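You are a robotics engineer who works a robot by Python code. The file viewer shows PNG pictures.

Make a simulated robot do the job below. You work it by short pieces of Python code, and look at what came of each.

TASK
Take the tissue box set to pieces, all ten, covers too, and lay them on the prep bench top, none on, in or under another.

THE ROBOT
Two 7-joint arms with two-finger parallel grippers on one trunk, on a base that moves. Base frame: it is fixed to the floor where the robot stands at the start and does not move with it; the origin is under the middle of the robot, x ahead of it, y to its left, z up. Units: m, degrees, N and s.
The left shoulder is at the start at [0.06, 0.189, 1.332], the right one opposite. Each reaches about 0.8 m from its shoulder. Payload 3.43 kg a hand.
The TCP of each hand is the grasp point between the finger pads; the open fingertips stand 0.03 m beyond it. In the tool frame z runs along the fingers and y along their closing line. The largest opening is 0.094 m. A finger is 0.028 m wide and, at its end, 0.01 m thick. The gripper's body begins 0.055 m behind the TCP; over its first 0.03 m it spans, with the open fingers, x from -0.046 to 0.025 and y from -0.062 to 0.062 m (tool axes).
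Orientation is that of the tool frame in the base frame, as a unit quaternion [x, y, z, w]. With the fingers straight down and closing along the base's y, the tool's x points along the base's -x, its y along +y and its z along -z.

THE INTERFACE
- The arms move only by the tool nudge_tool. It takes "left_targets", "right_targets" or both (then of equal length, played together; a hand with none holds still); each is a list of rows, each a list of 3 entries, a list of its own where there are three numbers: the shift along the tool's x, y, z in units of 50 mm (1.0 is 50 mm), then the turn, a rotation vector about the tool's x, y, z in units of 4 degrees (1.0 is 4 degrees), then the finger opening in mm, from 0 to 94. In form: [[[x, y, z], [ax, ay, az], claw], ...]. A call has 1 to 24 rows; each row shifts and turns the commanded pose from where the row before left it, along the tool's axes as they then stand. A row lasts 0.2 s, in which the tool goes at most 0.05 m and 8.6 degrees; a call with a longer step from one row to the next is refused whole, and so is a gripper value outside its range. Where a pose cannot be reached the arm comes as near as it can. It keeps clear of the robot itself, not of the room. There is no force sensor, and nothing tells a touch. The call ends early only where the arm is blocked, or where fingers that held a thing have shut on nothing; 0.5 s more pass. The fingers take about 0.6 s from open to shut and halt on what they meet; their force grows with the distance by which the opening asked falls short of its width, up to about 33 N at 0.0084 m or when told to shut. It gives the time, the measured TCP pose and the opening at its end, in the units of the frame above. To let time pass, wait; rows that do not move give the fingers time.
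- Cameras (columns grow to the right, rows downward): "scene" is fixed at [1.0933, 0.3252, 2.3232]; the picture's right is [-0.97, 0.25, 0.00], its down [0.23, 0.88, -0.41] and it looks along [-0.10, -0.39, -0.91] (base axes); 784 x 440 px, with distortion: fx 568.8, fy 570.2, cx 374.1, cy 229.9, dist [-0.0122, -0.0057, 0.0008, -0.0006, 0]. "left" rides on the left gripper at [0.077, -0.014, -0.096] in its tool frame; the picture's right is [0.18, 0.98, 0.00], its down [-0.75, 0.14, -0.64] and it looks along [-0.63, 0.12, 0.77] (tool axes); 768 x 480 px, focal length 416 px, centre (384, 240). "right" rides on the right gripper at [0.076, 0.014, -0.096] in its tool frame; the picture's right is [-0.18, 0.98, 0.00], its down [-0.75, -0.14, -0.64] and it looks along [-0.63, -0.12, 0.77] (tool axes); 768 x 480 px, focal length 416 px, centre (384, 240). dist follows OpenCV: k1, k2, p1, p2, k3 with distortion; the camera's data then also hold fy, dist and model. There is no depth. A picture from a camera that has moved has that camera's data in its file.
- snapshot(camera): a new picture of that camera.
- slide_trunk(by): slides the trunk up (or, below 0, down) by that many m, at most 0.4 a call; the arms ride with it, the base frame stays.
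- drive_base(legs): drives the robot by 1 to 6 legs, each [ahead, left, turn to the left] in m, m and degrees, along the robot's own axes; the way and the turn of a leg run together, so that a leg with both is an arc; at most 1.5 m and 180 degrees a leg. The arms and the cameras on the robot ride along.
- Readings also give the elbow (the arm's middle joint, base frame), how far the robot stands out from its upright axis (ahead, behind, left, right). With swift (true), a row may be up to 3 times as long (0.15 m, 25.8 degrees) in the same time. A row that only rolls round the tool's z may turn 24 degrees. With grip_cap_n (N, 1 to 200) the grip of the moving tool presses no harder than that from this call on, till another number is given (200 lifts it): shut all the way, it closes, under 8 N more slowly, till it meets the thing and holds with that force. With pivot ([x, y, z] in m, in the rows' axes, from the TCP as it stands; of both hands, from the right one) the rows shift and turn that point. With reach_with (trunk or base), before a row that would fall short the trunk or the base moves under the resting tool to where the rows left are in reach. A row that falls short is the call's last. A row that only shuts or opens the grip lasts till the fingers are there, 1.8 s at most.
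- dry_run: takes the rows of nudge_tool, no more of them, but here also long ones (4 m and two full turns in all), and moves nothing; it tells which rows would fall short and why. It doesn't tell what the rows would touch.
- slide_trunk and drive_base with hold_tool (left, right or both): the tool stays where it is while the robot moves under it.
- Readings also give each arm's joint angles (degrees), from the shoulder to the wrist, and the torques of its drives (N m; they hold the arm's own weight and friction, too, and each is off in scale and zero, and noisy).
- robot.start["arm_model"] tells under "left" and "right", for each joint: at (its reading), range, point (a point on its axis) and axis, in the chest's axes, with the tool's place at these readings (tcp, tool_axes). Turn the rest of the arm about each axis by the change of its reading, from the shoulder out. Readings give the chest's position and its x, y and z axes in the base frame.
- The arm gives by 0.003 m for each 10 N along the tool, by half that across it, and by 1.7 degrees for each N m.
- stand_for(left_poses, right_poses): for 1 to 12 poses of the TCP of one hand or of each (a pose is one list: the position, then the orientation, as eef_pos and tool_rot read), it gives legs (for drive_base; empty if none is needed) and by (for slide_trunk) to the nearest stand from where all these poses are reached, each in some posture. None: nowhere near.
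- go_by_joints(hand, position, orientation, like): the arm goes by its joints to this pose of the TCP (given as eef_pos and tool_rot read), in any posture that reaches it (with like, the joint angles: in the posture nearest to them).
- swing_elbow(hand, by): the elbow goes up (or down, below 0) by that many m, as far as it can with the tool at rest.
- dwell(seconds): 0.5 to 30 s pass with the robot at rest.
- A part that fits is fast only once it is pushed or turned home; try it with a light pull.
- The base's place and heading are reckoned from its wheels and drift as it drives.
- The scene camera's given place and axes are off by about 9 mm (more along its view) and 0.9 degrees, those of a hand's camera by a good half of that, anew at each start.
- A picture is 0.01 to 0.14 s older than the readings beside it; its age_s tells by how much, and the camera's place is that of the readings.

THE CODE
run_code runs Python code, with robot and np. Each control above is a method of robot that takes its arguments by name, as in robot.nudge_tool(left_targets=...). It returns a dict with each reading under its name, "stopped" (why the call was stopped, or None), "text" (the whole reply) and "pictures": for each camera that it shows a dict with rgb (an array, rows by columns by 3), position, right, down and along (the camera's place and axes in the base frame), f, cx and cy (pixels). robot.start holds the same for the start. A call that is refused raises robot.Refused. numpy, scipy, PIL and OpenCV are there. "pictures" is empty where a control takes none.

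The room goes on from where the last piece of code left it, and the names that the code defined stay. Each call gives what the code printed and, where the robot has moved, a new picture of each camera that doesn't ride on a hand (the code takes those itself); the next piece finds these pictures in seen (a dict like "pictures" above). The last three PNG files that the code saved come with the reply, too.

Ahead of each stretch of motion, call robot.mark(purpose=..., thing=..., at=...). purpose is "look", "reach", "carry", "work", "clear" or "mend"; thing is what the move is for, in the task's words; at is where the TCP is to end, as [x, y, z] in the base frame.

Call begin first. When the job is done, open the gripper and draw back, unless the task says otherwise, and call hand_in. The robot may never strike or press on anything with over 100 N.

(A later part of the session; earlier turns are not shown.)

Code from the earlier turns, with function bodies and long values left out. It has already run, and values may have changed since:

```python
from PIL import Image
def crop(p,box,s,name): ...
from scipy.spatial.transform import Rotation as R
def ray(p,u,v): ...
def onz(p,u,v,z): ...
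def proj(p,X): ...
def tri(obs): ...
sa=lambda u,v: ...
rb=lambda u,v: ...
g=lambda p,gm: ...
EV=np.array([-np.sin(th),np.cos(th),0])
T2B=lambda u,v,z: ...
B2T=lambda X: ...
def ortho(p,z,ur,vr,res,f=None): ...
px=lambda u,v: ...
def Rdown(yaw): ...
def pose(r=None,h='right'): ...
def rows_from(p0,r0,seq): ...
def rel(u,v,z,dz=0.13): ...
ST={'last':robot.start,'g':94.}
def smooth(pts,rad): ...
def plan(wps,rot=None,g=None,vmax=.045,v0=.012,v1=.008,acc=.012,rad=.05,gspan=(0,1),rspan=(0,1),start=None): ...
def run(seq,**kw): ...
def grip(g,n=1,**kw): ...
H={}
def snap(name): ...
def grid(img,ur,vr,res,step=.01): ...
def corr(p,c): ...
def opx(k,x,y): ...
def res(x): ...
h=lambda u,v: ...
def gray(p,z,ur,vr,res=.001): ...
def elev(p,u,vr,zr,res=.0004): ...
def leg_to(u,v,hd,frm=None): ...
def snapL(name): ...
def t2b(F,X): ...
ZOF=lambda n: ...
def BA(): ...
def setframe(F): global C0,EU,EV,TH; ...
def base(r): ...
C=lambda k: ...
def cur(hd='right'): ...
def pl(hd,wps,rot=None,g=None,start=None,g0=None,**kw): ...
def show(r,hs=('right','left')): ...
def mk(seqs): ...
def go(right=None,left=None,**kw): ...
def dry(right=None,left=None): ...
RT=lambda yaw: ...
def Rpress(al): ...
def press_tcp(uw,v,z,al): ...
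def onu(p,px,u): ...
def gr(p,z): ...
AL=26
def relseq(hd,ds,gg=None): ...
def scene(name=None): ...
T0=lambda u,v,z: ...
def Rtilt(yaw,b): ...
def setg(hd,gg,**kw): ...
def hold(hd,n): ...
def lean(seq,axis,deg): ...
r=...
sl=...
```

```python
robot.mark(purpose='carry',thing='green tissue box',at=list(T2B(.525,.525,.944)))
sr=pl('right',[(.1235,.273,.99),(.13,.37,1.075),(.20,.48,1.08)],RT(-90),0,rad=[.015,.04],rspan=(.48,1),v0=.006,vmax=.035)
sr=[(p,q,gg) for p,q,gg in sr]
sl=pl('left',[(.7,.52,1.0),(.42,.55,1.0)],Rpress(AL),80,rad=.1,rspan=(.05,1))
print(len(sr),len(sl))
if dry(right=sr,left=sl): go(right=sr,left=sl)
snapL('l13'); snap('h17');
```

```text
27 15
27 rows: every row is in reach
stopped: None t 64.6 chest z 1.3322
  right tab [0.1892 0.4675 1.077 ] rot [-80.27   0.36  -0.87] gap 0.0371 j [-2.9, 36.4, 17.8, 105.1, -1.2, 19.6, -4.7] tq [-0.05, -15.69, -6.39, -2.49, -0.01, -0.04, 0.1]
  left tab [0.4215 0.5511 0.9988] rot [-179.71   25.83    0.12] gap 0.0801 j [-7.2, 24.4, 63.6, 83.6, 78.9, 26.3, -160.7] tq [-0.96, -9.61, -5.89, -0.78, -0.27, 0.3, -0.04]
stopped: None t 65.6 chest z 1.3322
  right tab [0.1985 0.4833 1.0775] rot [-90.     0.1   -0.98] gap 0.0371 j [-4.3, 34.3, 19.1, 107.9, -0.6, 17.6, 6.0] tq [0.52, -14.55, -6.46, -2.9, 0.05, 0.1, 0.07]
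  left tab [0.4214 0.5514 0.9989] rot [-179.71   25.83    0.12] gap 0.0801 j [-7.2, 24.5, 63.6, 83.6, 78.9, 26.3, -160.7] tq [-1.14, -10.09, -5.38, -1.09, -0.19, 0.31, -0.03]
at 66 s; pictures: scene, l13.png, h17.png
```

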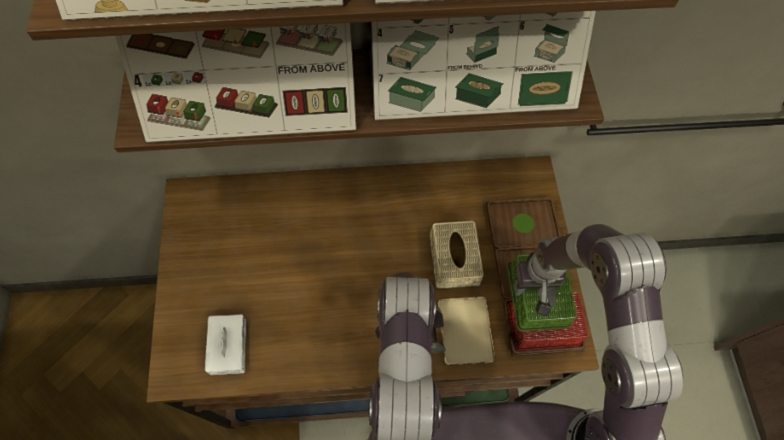

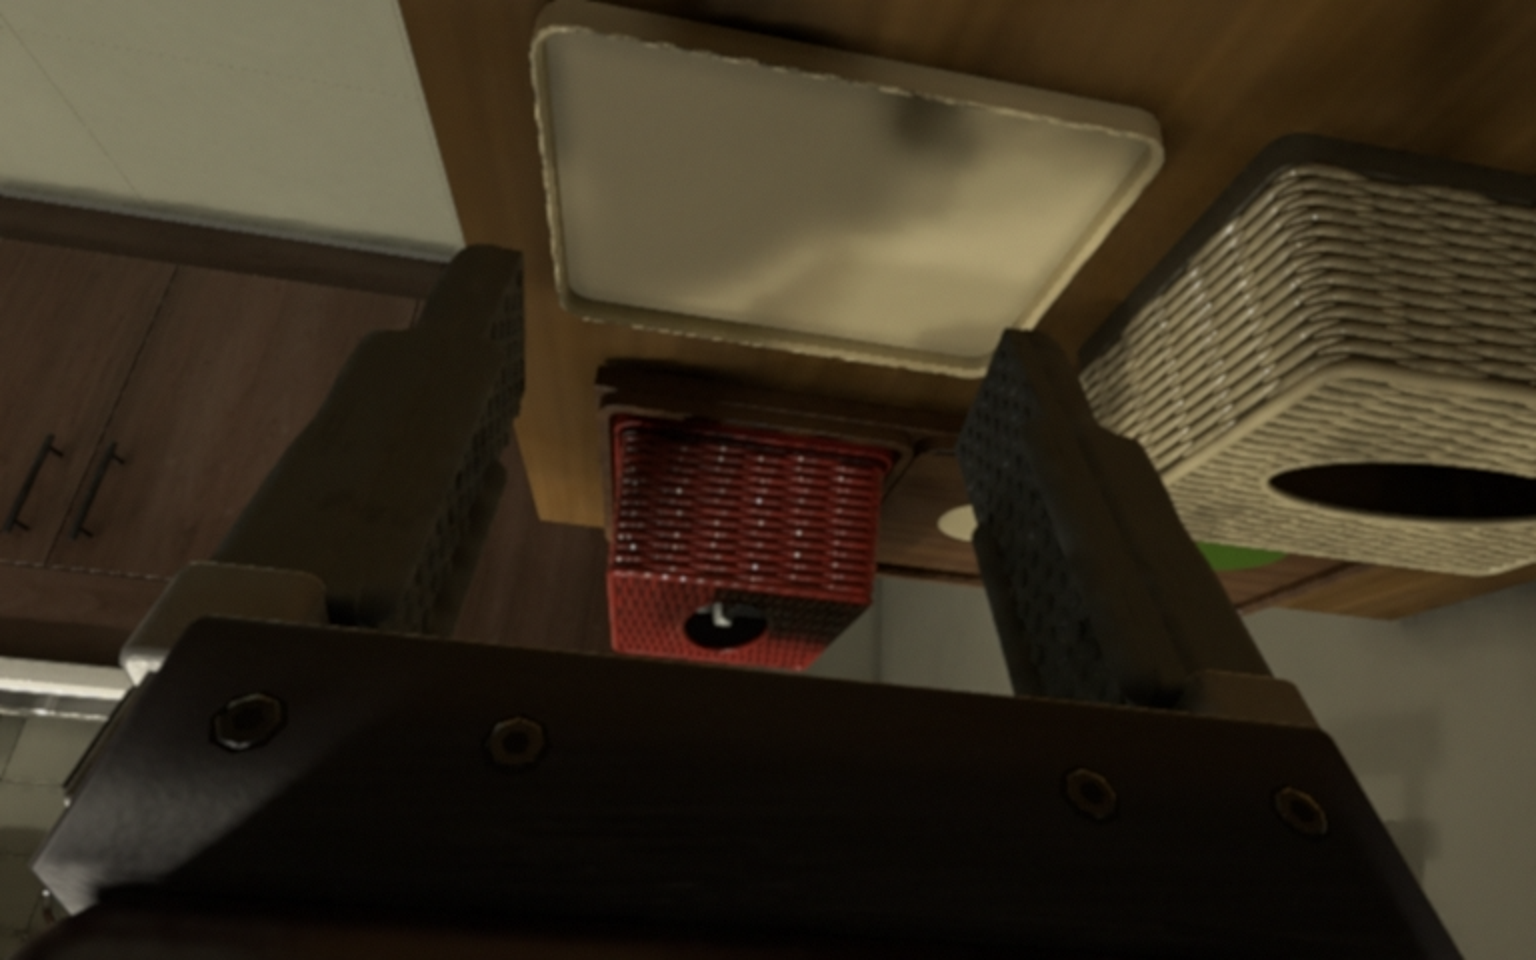

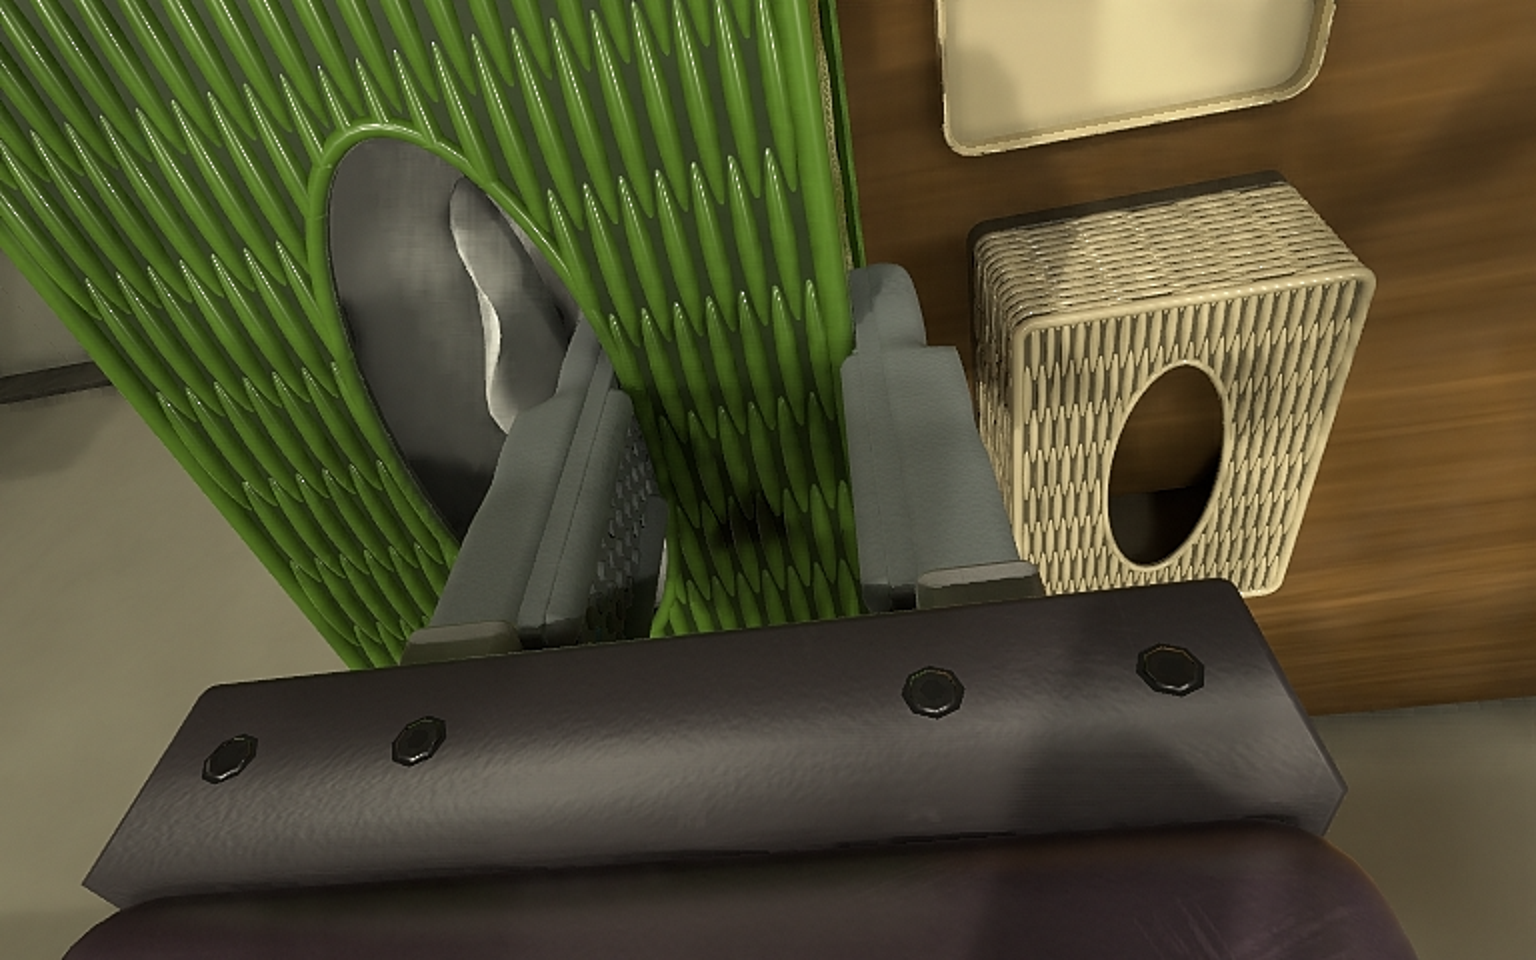

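```python
D=.325
W=lambda u,v,z:T2B(u-D,v,z)
for ut in (.525,.685):
    pt=press_tcp(ut+.02,.57,.872,AL)
    print(ut,'press',end=' ');dry(right=[(W(ut,.525,1.03),RT(-90),0),(W(ut,.525,.944),RT(-90),0),(W(ut,.525,.944),RT(-90),0),(W(ut,.525,1.04),RT(-90),0),(W(ut,.33,1.04),RT(-90),0),(W(ut,.33,.942),RT(-90),0),(W(.4,.42,1.0),RT(-50),0),(W(.121,.565,1.0),RT(0),0),(W(.121,.565,.958),RT(0),0)],
      left=[(W(ut+.12,.57,.95),Rpress(AL),80)]*2+[(W(*pt),Rpress(AL),80),(W(ut+.12,.55,.99),Rpress(AL),80),(W(ut+.15,.53,.99),R.from_rotvec(EV*.08)*RT(-90),80)]+[(W(ut+.15,.53,.99),R.from_rotvec(EV*.08)*RT(-90),80)]*3+[(W(ut-.04,.53,.98),RT(-90),94),(W(ut-.04,.53,.91),RT(-90),94),(W(ut-.04,.53,.96),RT(-90),94),(W(.82,.34,.96),RT(-90),94),(W(.82,.34,.908),RT(-90),94)])
LM={'oval_near':(h(1190,364),.931),'oval_far':(h(1145,566),.931),'corner':(h(1378,263),.931)}
for k,(o,z) in LM.items(): print(k,B2T(onz(C('h17'),*o,z)))
ur,vr=(0,.45),(.2,.67)
Image.fromarray(np.hstack([grid(ortho(C(k),.869,ur,vr,.0006),ur,vr,.0006) for k in ('h17','l13')])).save('a.png')
```

```text
0.525 press 13 rows: every row is in reach
0.685 press 13 rows: every row is in reach
oval_near [0.3295 0.3787 0.931 ]
oval_far [0.3257 0.2747 0.931 ]
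corner [0.3825 0.4081 0.931 ]
at 66 s; pictures: scene, a.png
```

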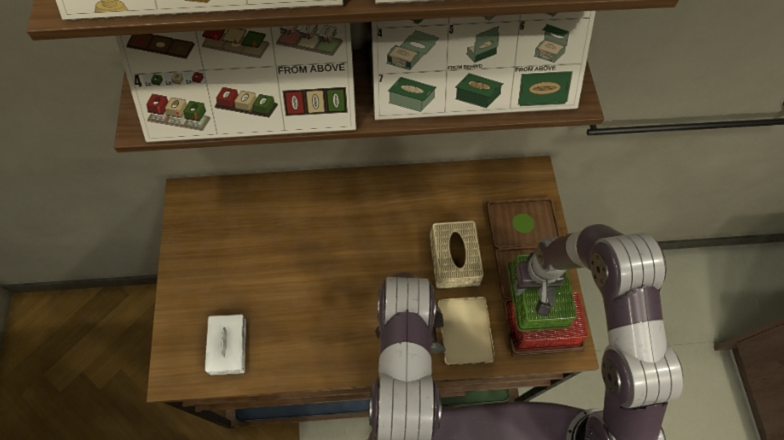

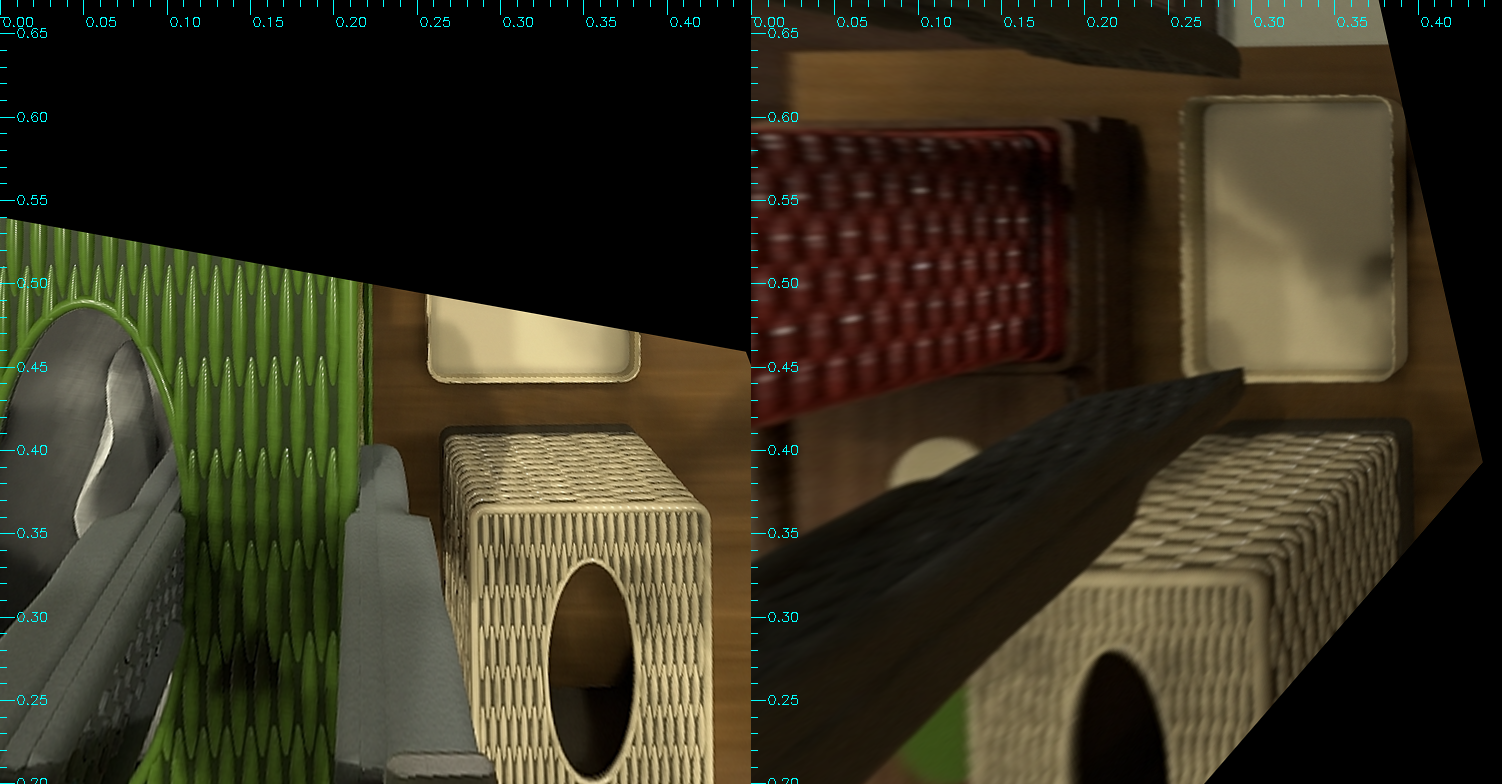

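```python
u0,v0,h0=base(ST['last'])
r=robot.drive_base(legs=[leg_to(u0+D,v0+.002,h0)]); show(r); base(r)
snapL('l14'); snap('h18');
ur,vr=(0,.75),(.1,.7)
Image.fromarray(np.hstack([grid(ortho(C(k),.869,ur,vr,.0006),ur,vr,.0006) for k in ('l14',)])).save('a.png')
```

```text
base 0.8728 0.419 -96.3 tab [0.3544 0.9052] -88.92445356487666 [0.467, 0.252, 0.266, 0.259]
base 0.8728 0.419 -96.3 tab [0.3544 0.9052] -88.92445356487666 [0.467, 0.252, 0.266, 0.259]
stopped: None t 67.9 chest z 1.3317
  right tab [0.5172 0.4859 1.0764] rot [-89.27  -0.07  -0.97] gap 0.0371 j [-4.2, 34.3, 19.2, 108.0, -0.5, 17.5, 5.8] tq [-0.3, -14.71, -6.4, -2.74, 0.0, 0.05, 0.07]
  left tab [0.7408 0.557  0.9987] rot [-179.19   25.72   -0.1 ] gap 0.0801 j [-7.2, 24.3, 63.7, 83.7, 79.0, 26.3, -160.7] tq [-0.65, -9.27, -5.3, -0.62, -0.28, 0.34, -0.03]
base 1.1906 0.3839 -95.8 tab [0.674  0.9112] -88.42445356487666 [0.467, 0.25, 0.259, 0.262]
at 68 s; pictures: scene, l14.png, h18.png, a.png
```

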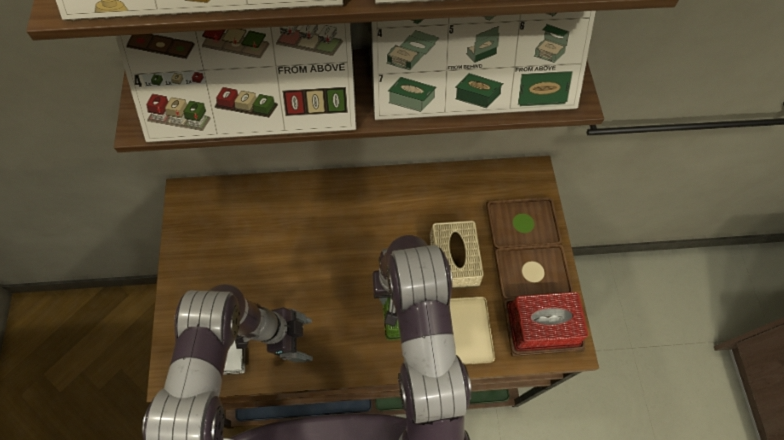

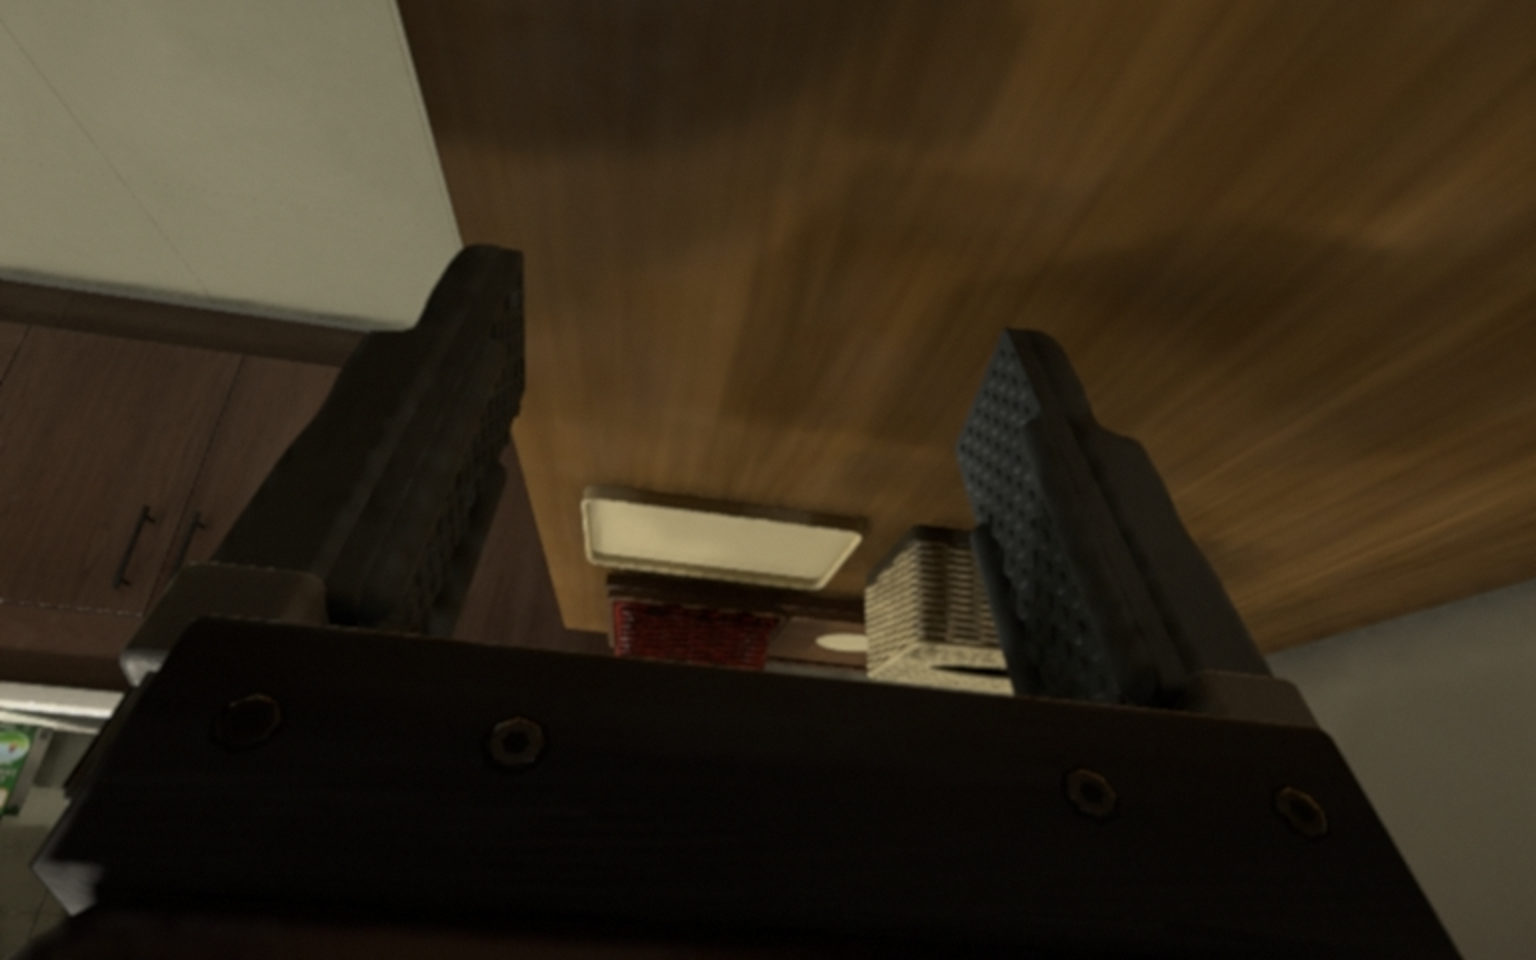

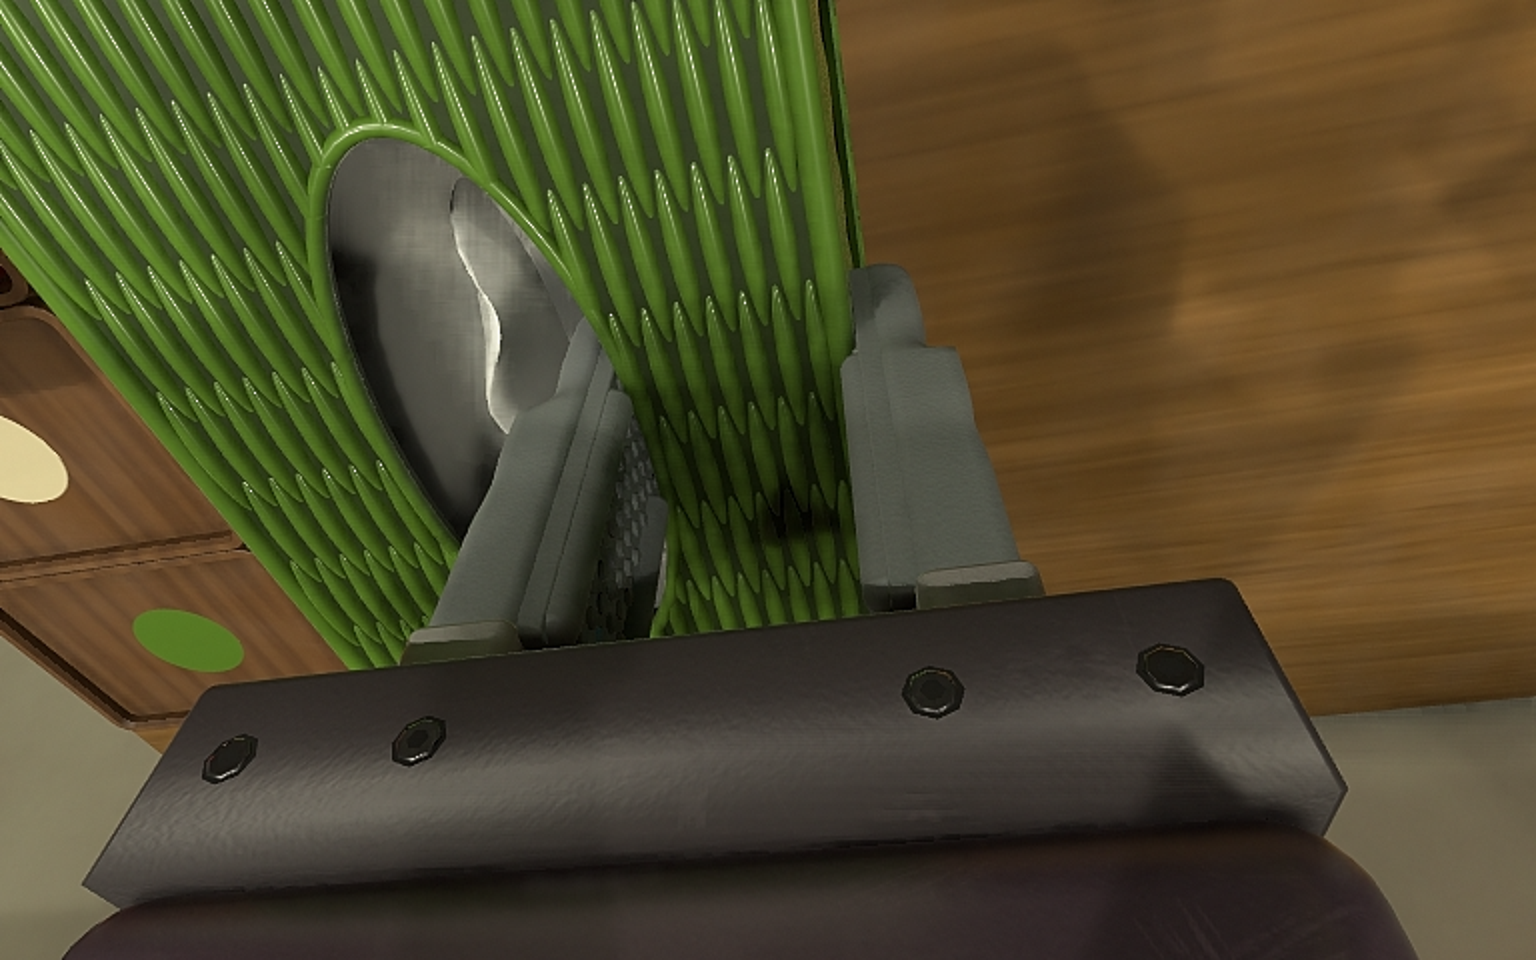

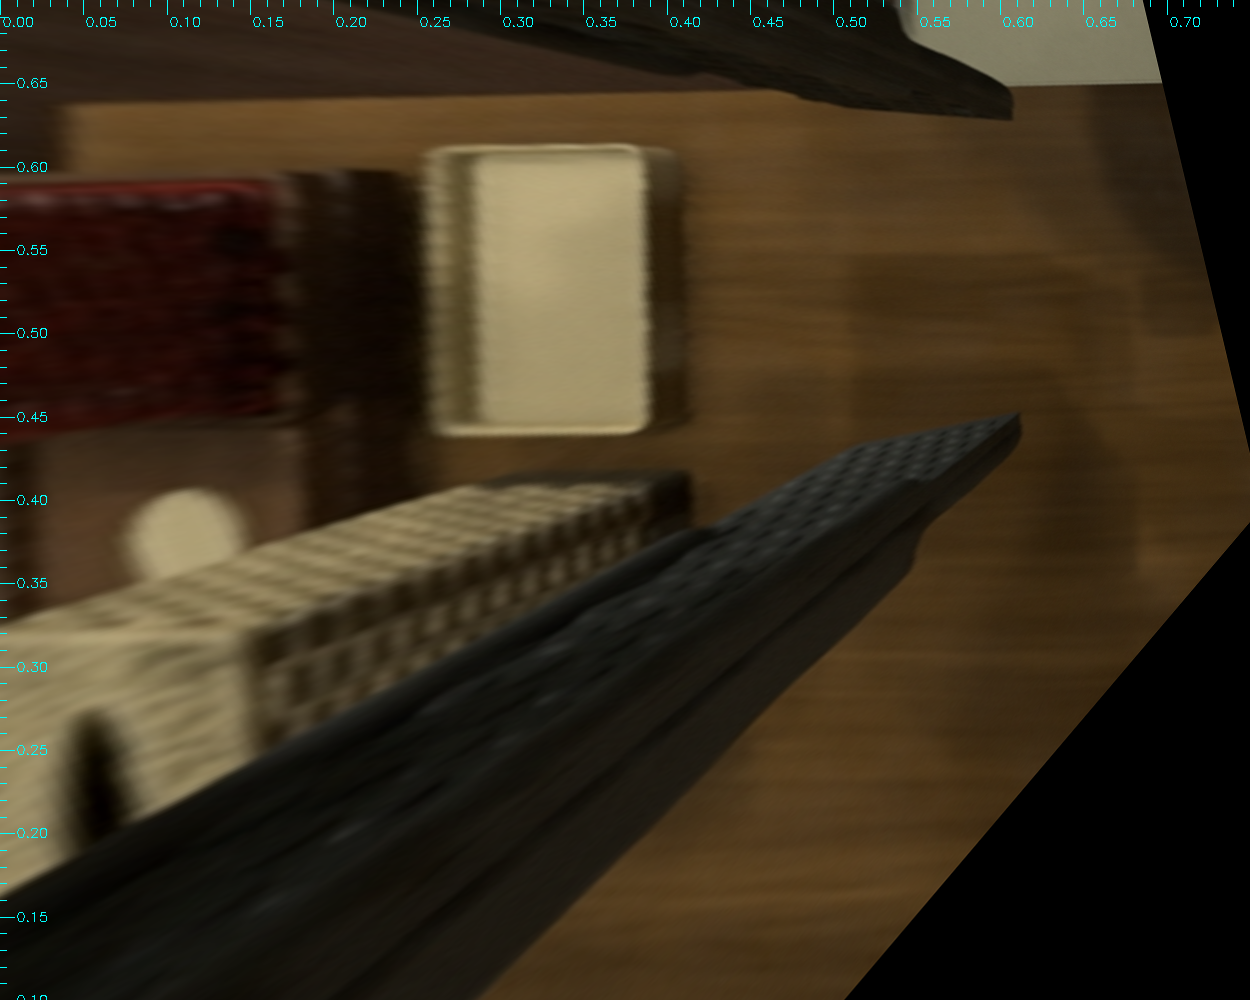

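```python
def setdown(ut,zt,via):
    sr=pl('right',via+[(ut,.525,zt)],RT(-90),0,rad=.04,vmax=.035,v1=.004,acc=.01,rspan=(0,.6))
    sl=pl('left',[(ut+.085,.57,.925),(ut+.053,.57,.903)],Rpress(AL),80,rad=.02,vmax=.035,v1=.005)
    sl=hold('left',max(0,len(sr)+2-len(sl)))+sl
    return sr,sl
sr,sl=setdown(.525,.9455,[(.525,.525,1.02)])
if dry(right=sr,left=sl): go(right=sr,left=sl)
def rimlook(a,b):
    snapL(a); snap(b); u=B2T(cur('right')[0])[0]
    q=C(a); q['rgb']=g(q,.55)
    Image.fromarray(elev(q,u+.0245,(.42,.63),(.83,.94),.00015)).save('a.png')
    crop(g(H[b],.5),(380,0,540,170),6,'b.png')
rimlook('l15','h19')
```

```text
9 rows: every row is in reach
stopped: None t 70.6 chest z 1.3286
  right tab [0.5288 0.5248 0.9454] rot [-90.33   0.16  -0.01] gap 0.0371 j [-6.6, 48.9, 32.5, 97.4, -8.5, 0.9, 17.0] tq [0.35, -15.25, -5.44, -0.68, 0.07, 0.1, 0.13]
  left tab [0.5783 0.569  0.9054] rot [-179.78   26.07   -0.11] gap 0.0801 j [-35.4, 46.0, 66.8, 53.8, 95.2, 21.5, -148.7] tq [-0.92, -11.86, -5.28, -1.36, -0.17, 0.29, -0.05]
at 71 s; pictures: scene, h19.png, a.png, b.png
```

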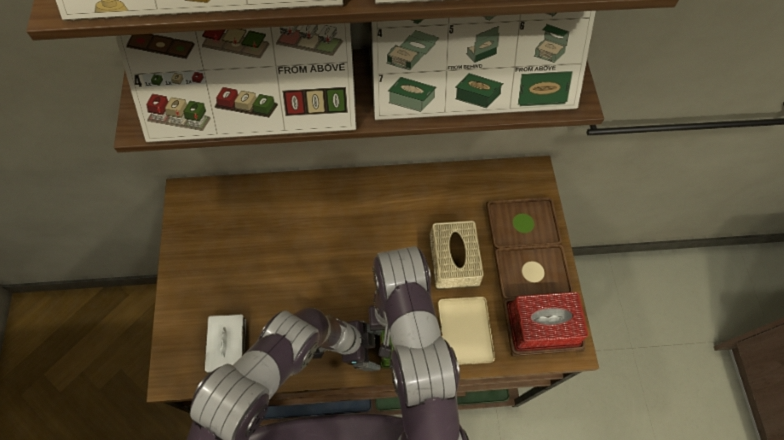

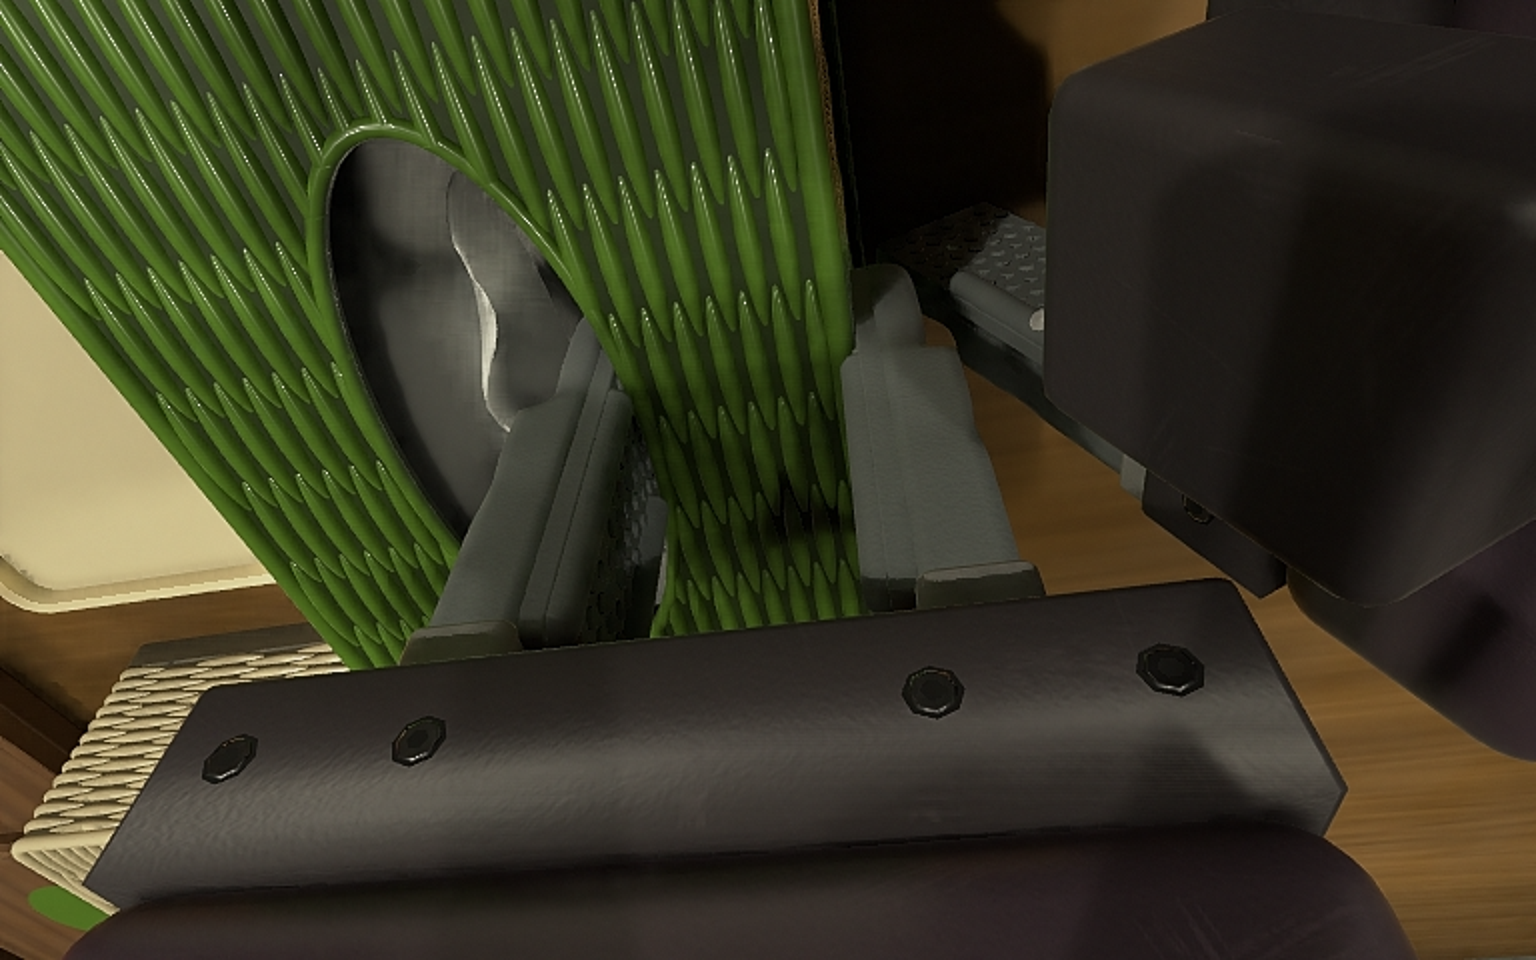

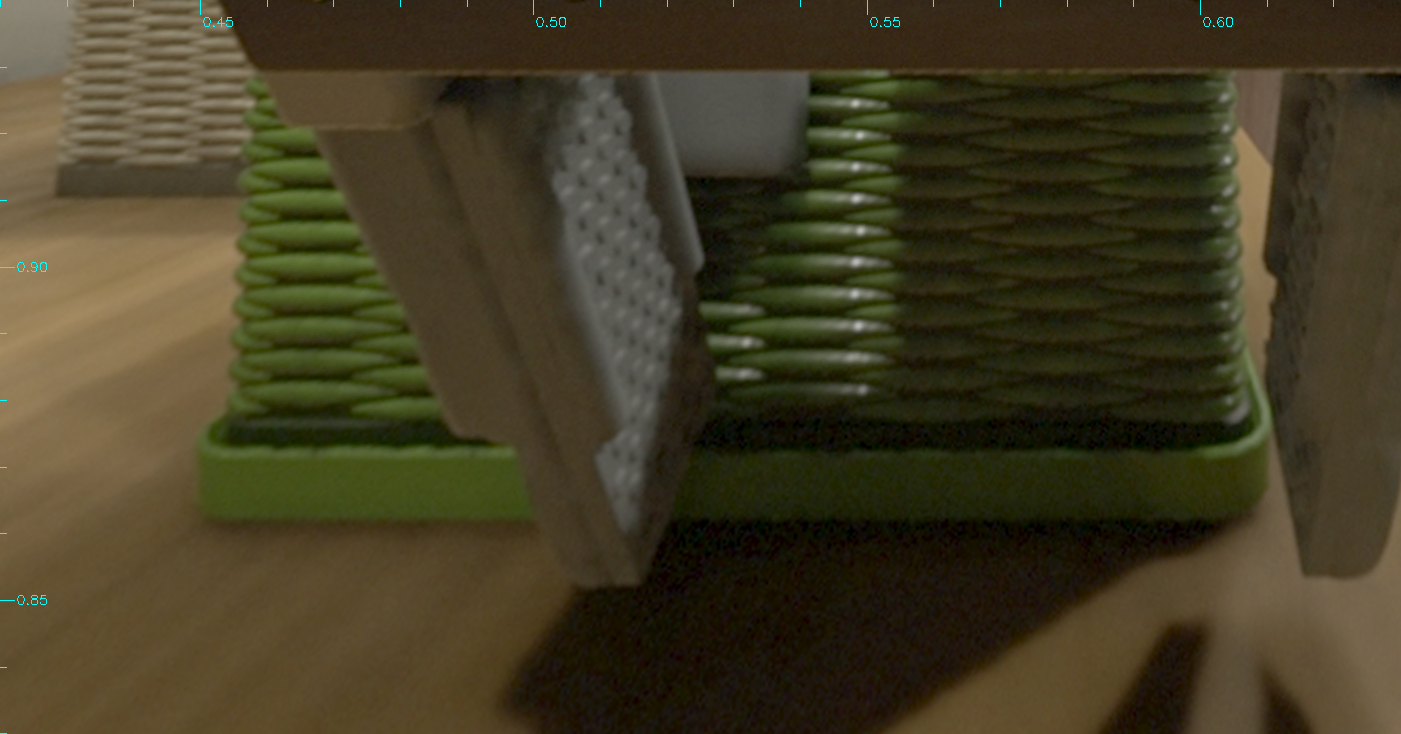

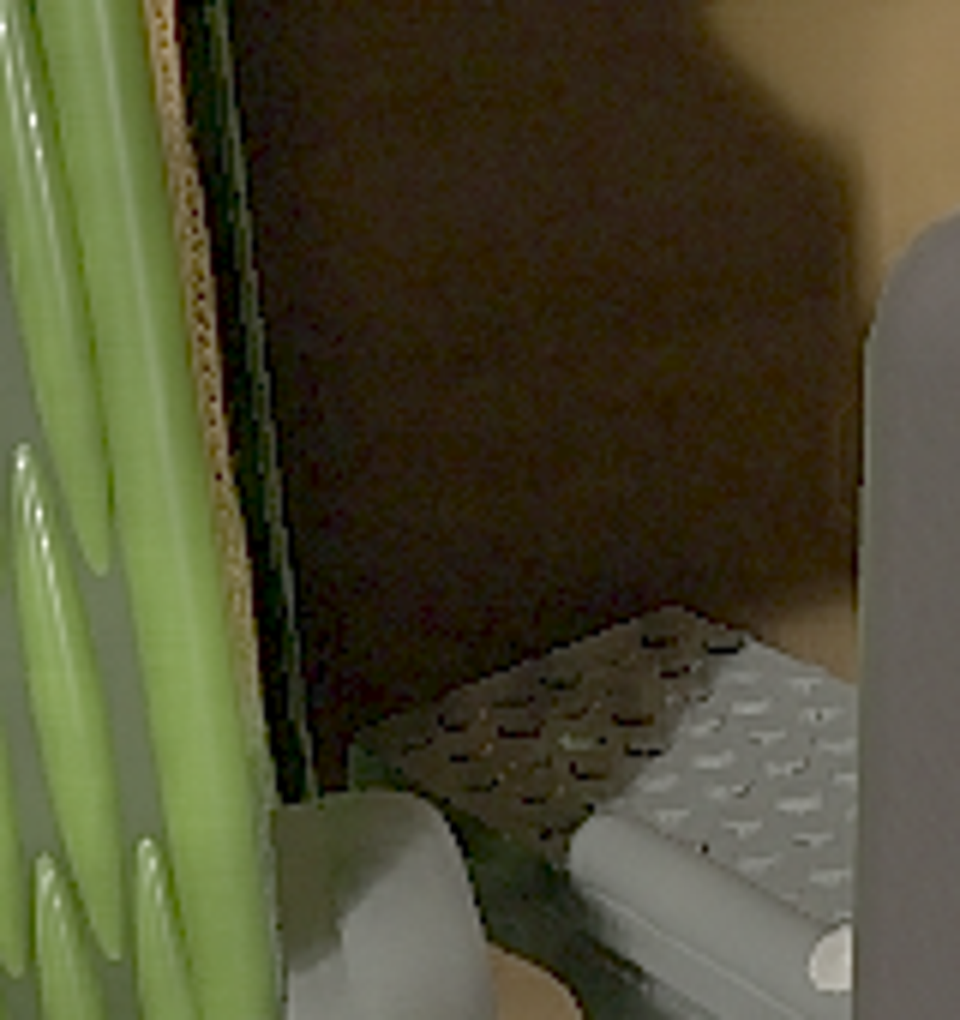

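```python
robot.mark(purpose='reach',thing='green base',at=list(T2B(.571,.569,.894)))
go(right=relseq('right',[(0,0,-.0012)]),left=relseq('left',[(-.006,0,-.003),(-.0075,0,-.0075),(-.0075,0,-.011)]))
rimlook('l16','h20')
```

```text
stopped: None t 71.5 chest z 1.3286
  right tab [0.5272 0.5242 0.9454] rot [-90.17   0.4   -0.11] gap 0.0371 j [-6.4, 47.6, 35.6, 94.5, -10.9, 2.2, 19.1] tq [-0.95, -16.28, -6.47, -1.11, 0.16, -0.38, 0.11]
  left tab [0.5711 0.5674 0.8936] rot [-179.4    26.04   -0.2 ] gap 0.08 j [-36.3, 49.7, 65.2, 51.3, 95.2, 21.2, -147.4] tq [-2.0, -11.22, -4.68, -2.06, -0.33, 0.55, -0.24]
at 72 s; pictures: scene, h20.png, a.png, b.png
```

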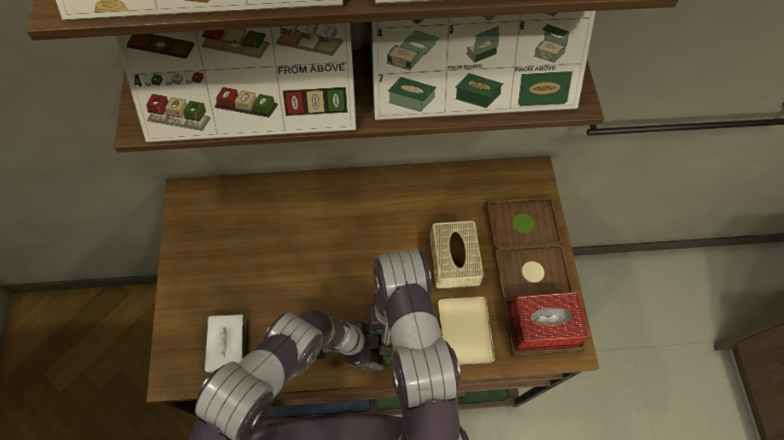

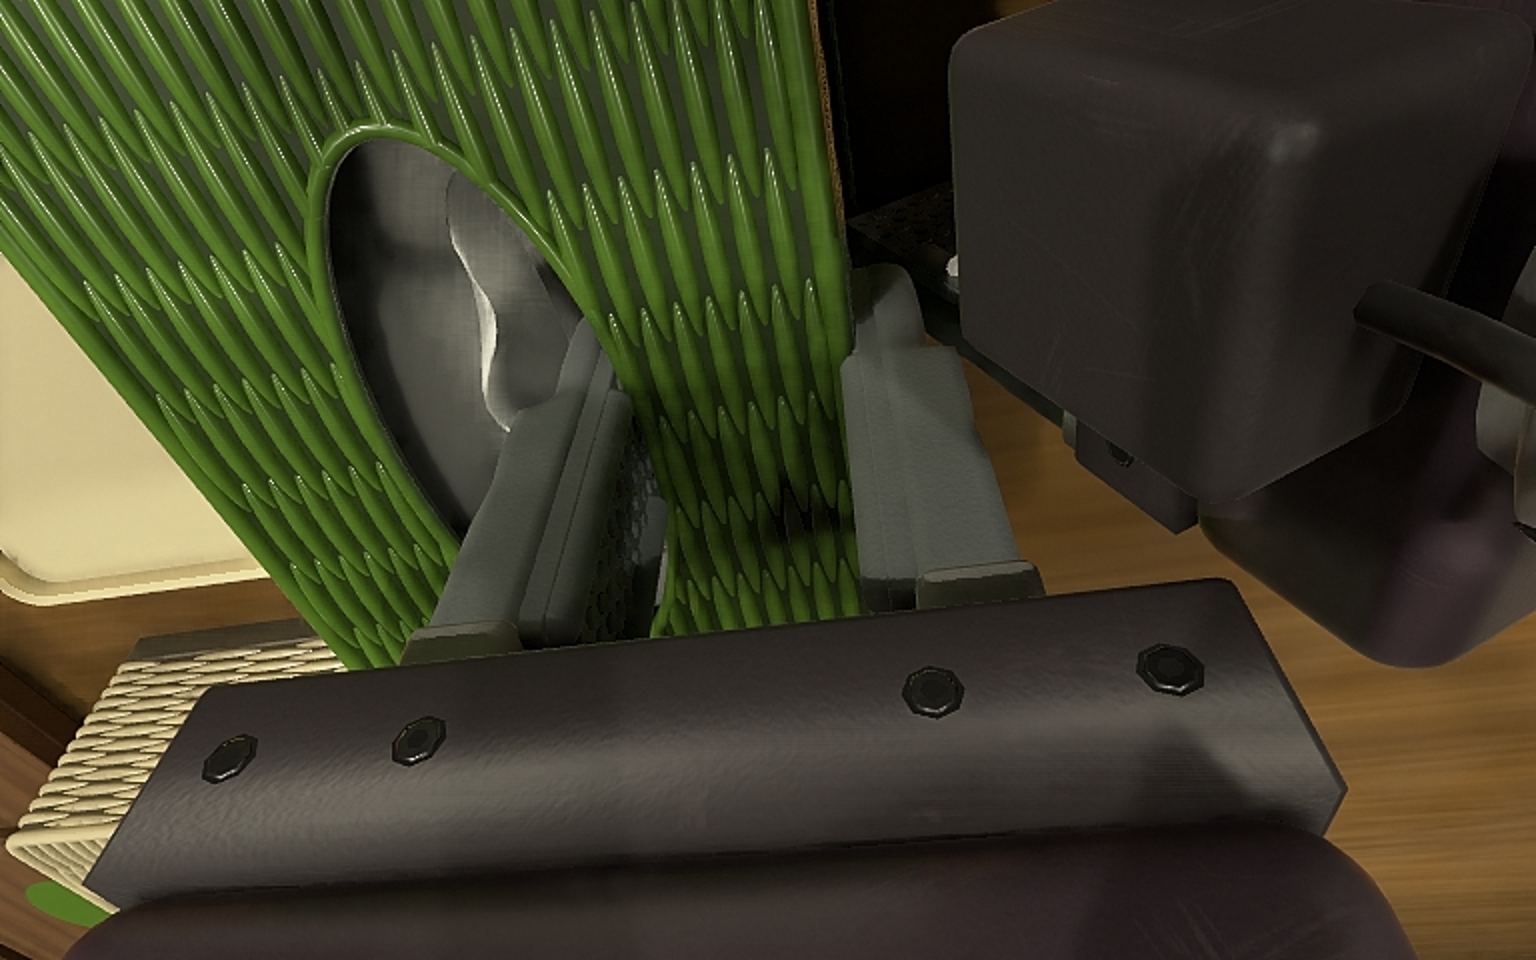

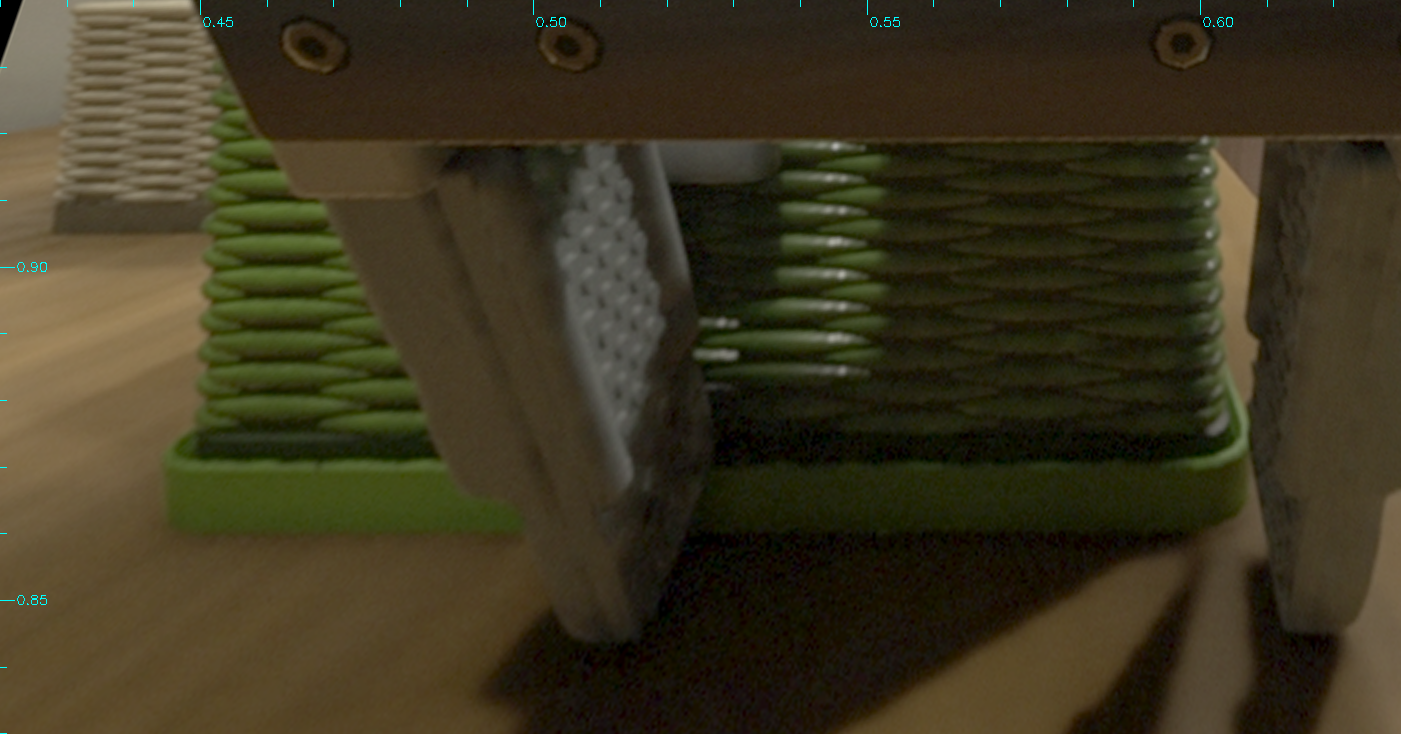

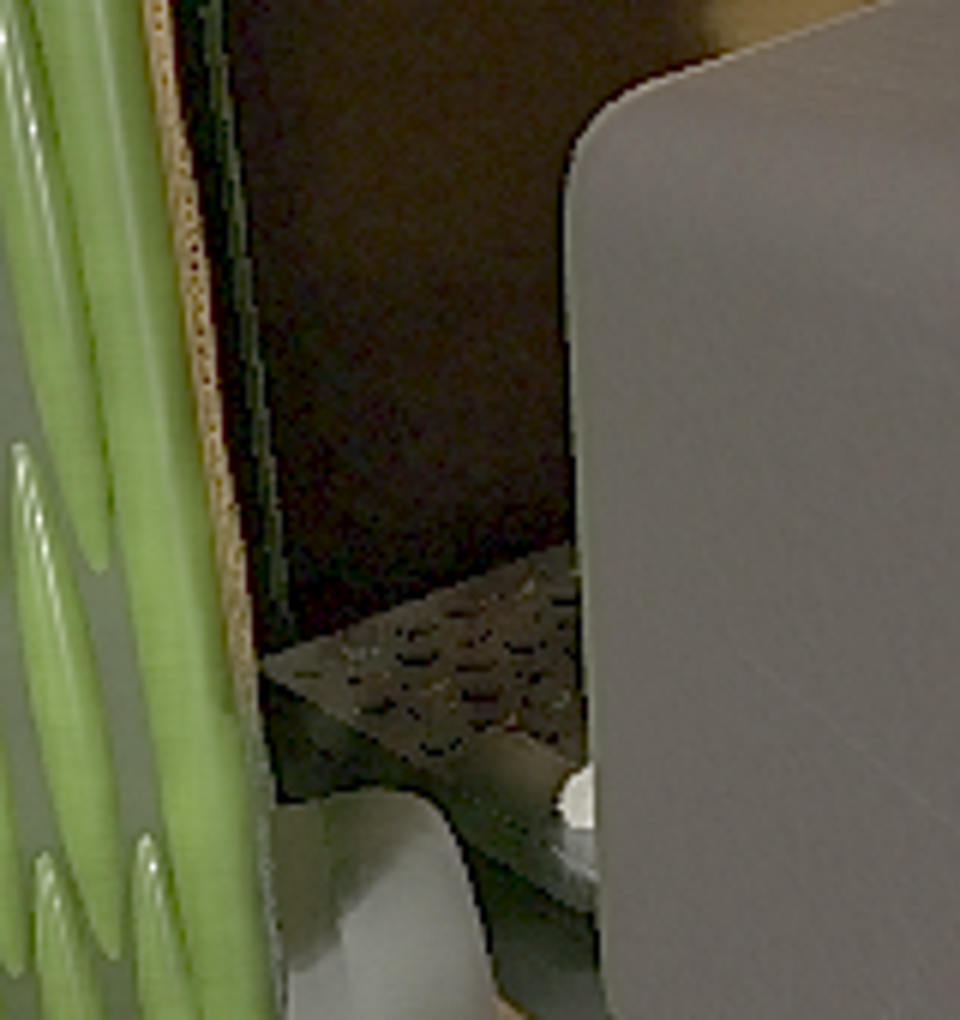

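```python
robot.mark(purpose='work',thing='green cover',at=list(T2B(.527,.524,.967)))
sr=relseq('right',[(0,0,z) for z in (.003,.006,.009,.013,.017,.022)])
if dry(right=sr): go(right=sr)
snapL('l17'); snap('h21');
q=C('l17'); q['rgb']=g(q,.55)
Image.fromarray(elev(q,.549,(.42,.63),(.83,.94),.00015)).save('a.png')
```

```text
6 rows: every row is in reach
stopped: None t 73.1 chest z 1.3286
  right tab [0.5273 0.5242 0.9681] rot [-90.17   0.16  -0.01] gap 0.0371 j [-6.3, 46.3, 29.6, 102.0, -5.6, 2.0, 13.7] tq [0.59, -14.3, -4.88, -1.1, -0.05, 0.12, 0.1]
  left tab [0.571  0.5682 0.893 ] rot [-179.53   26.29   -0.18] gap 0.0801 j [-36.4, 49.9, 65.2, 51.1, 95.2, 21.3, -147.6] tq [-1.34, -11.15, -4.57, -0.87, -0.37, 0.17, -0.07]
at 73 s; pictures: scene, l17.png, h21.png, a.png
```

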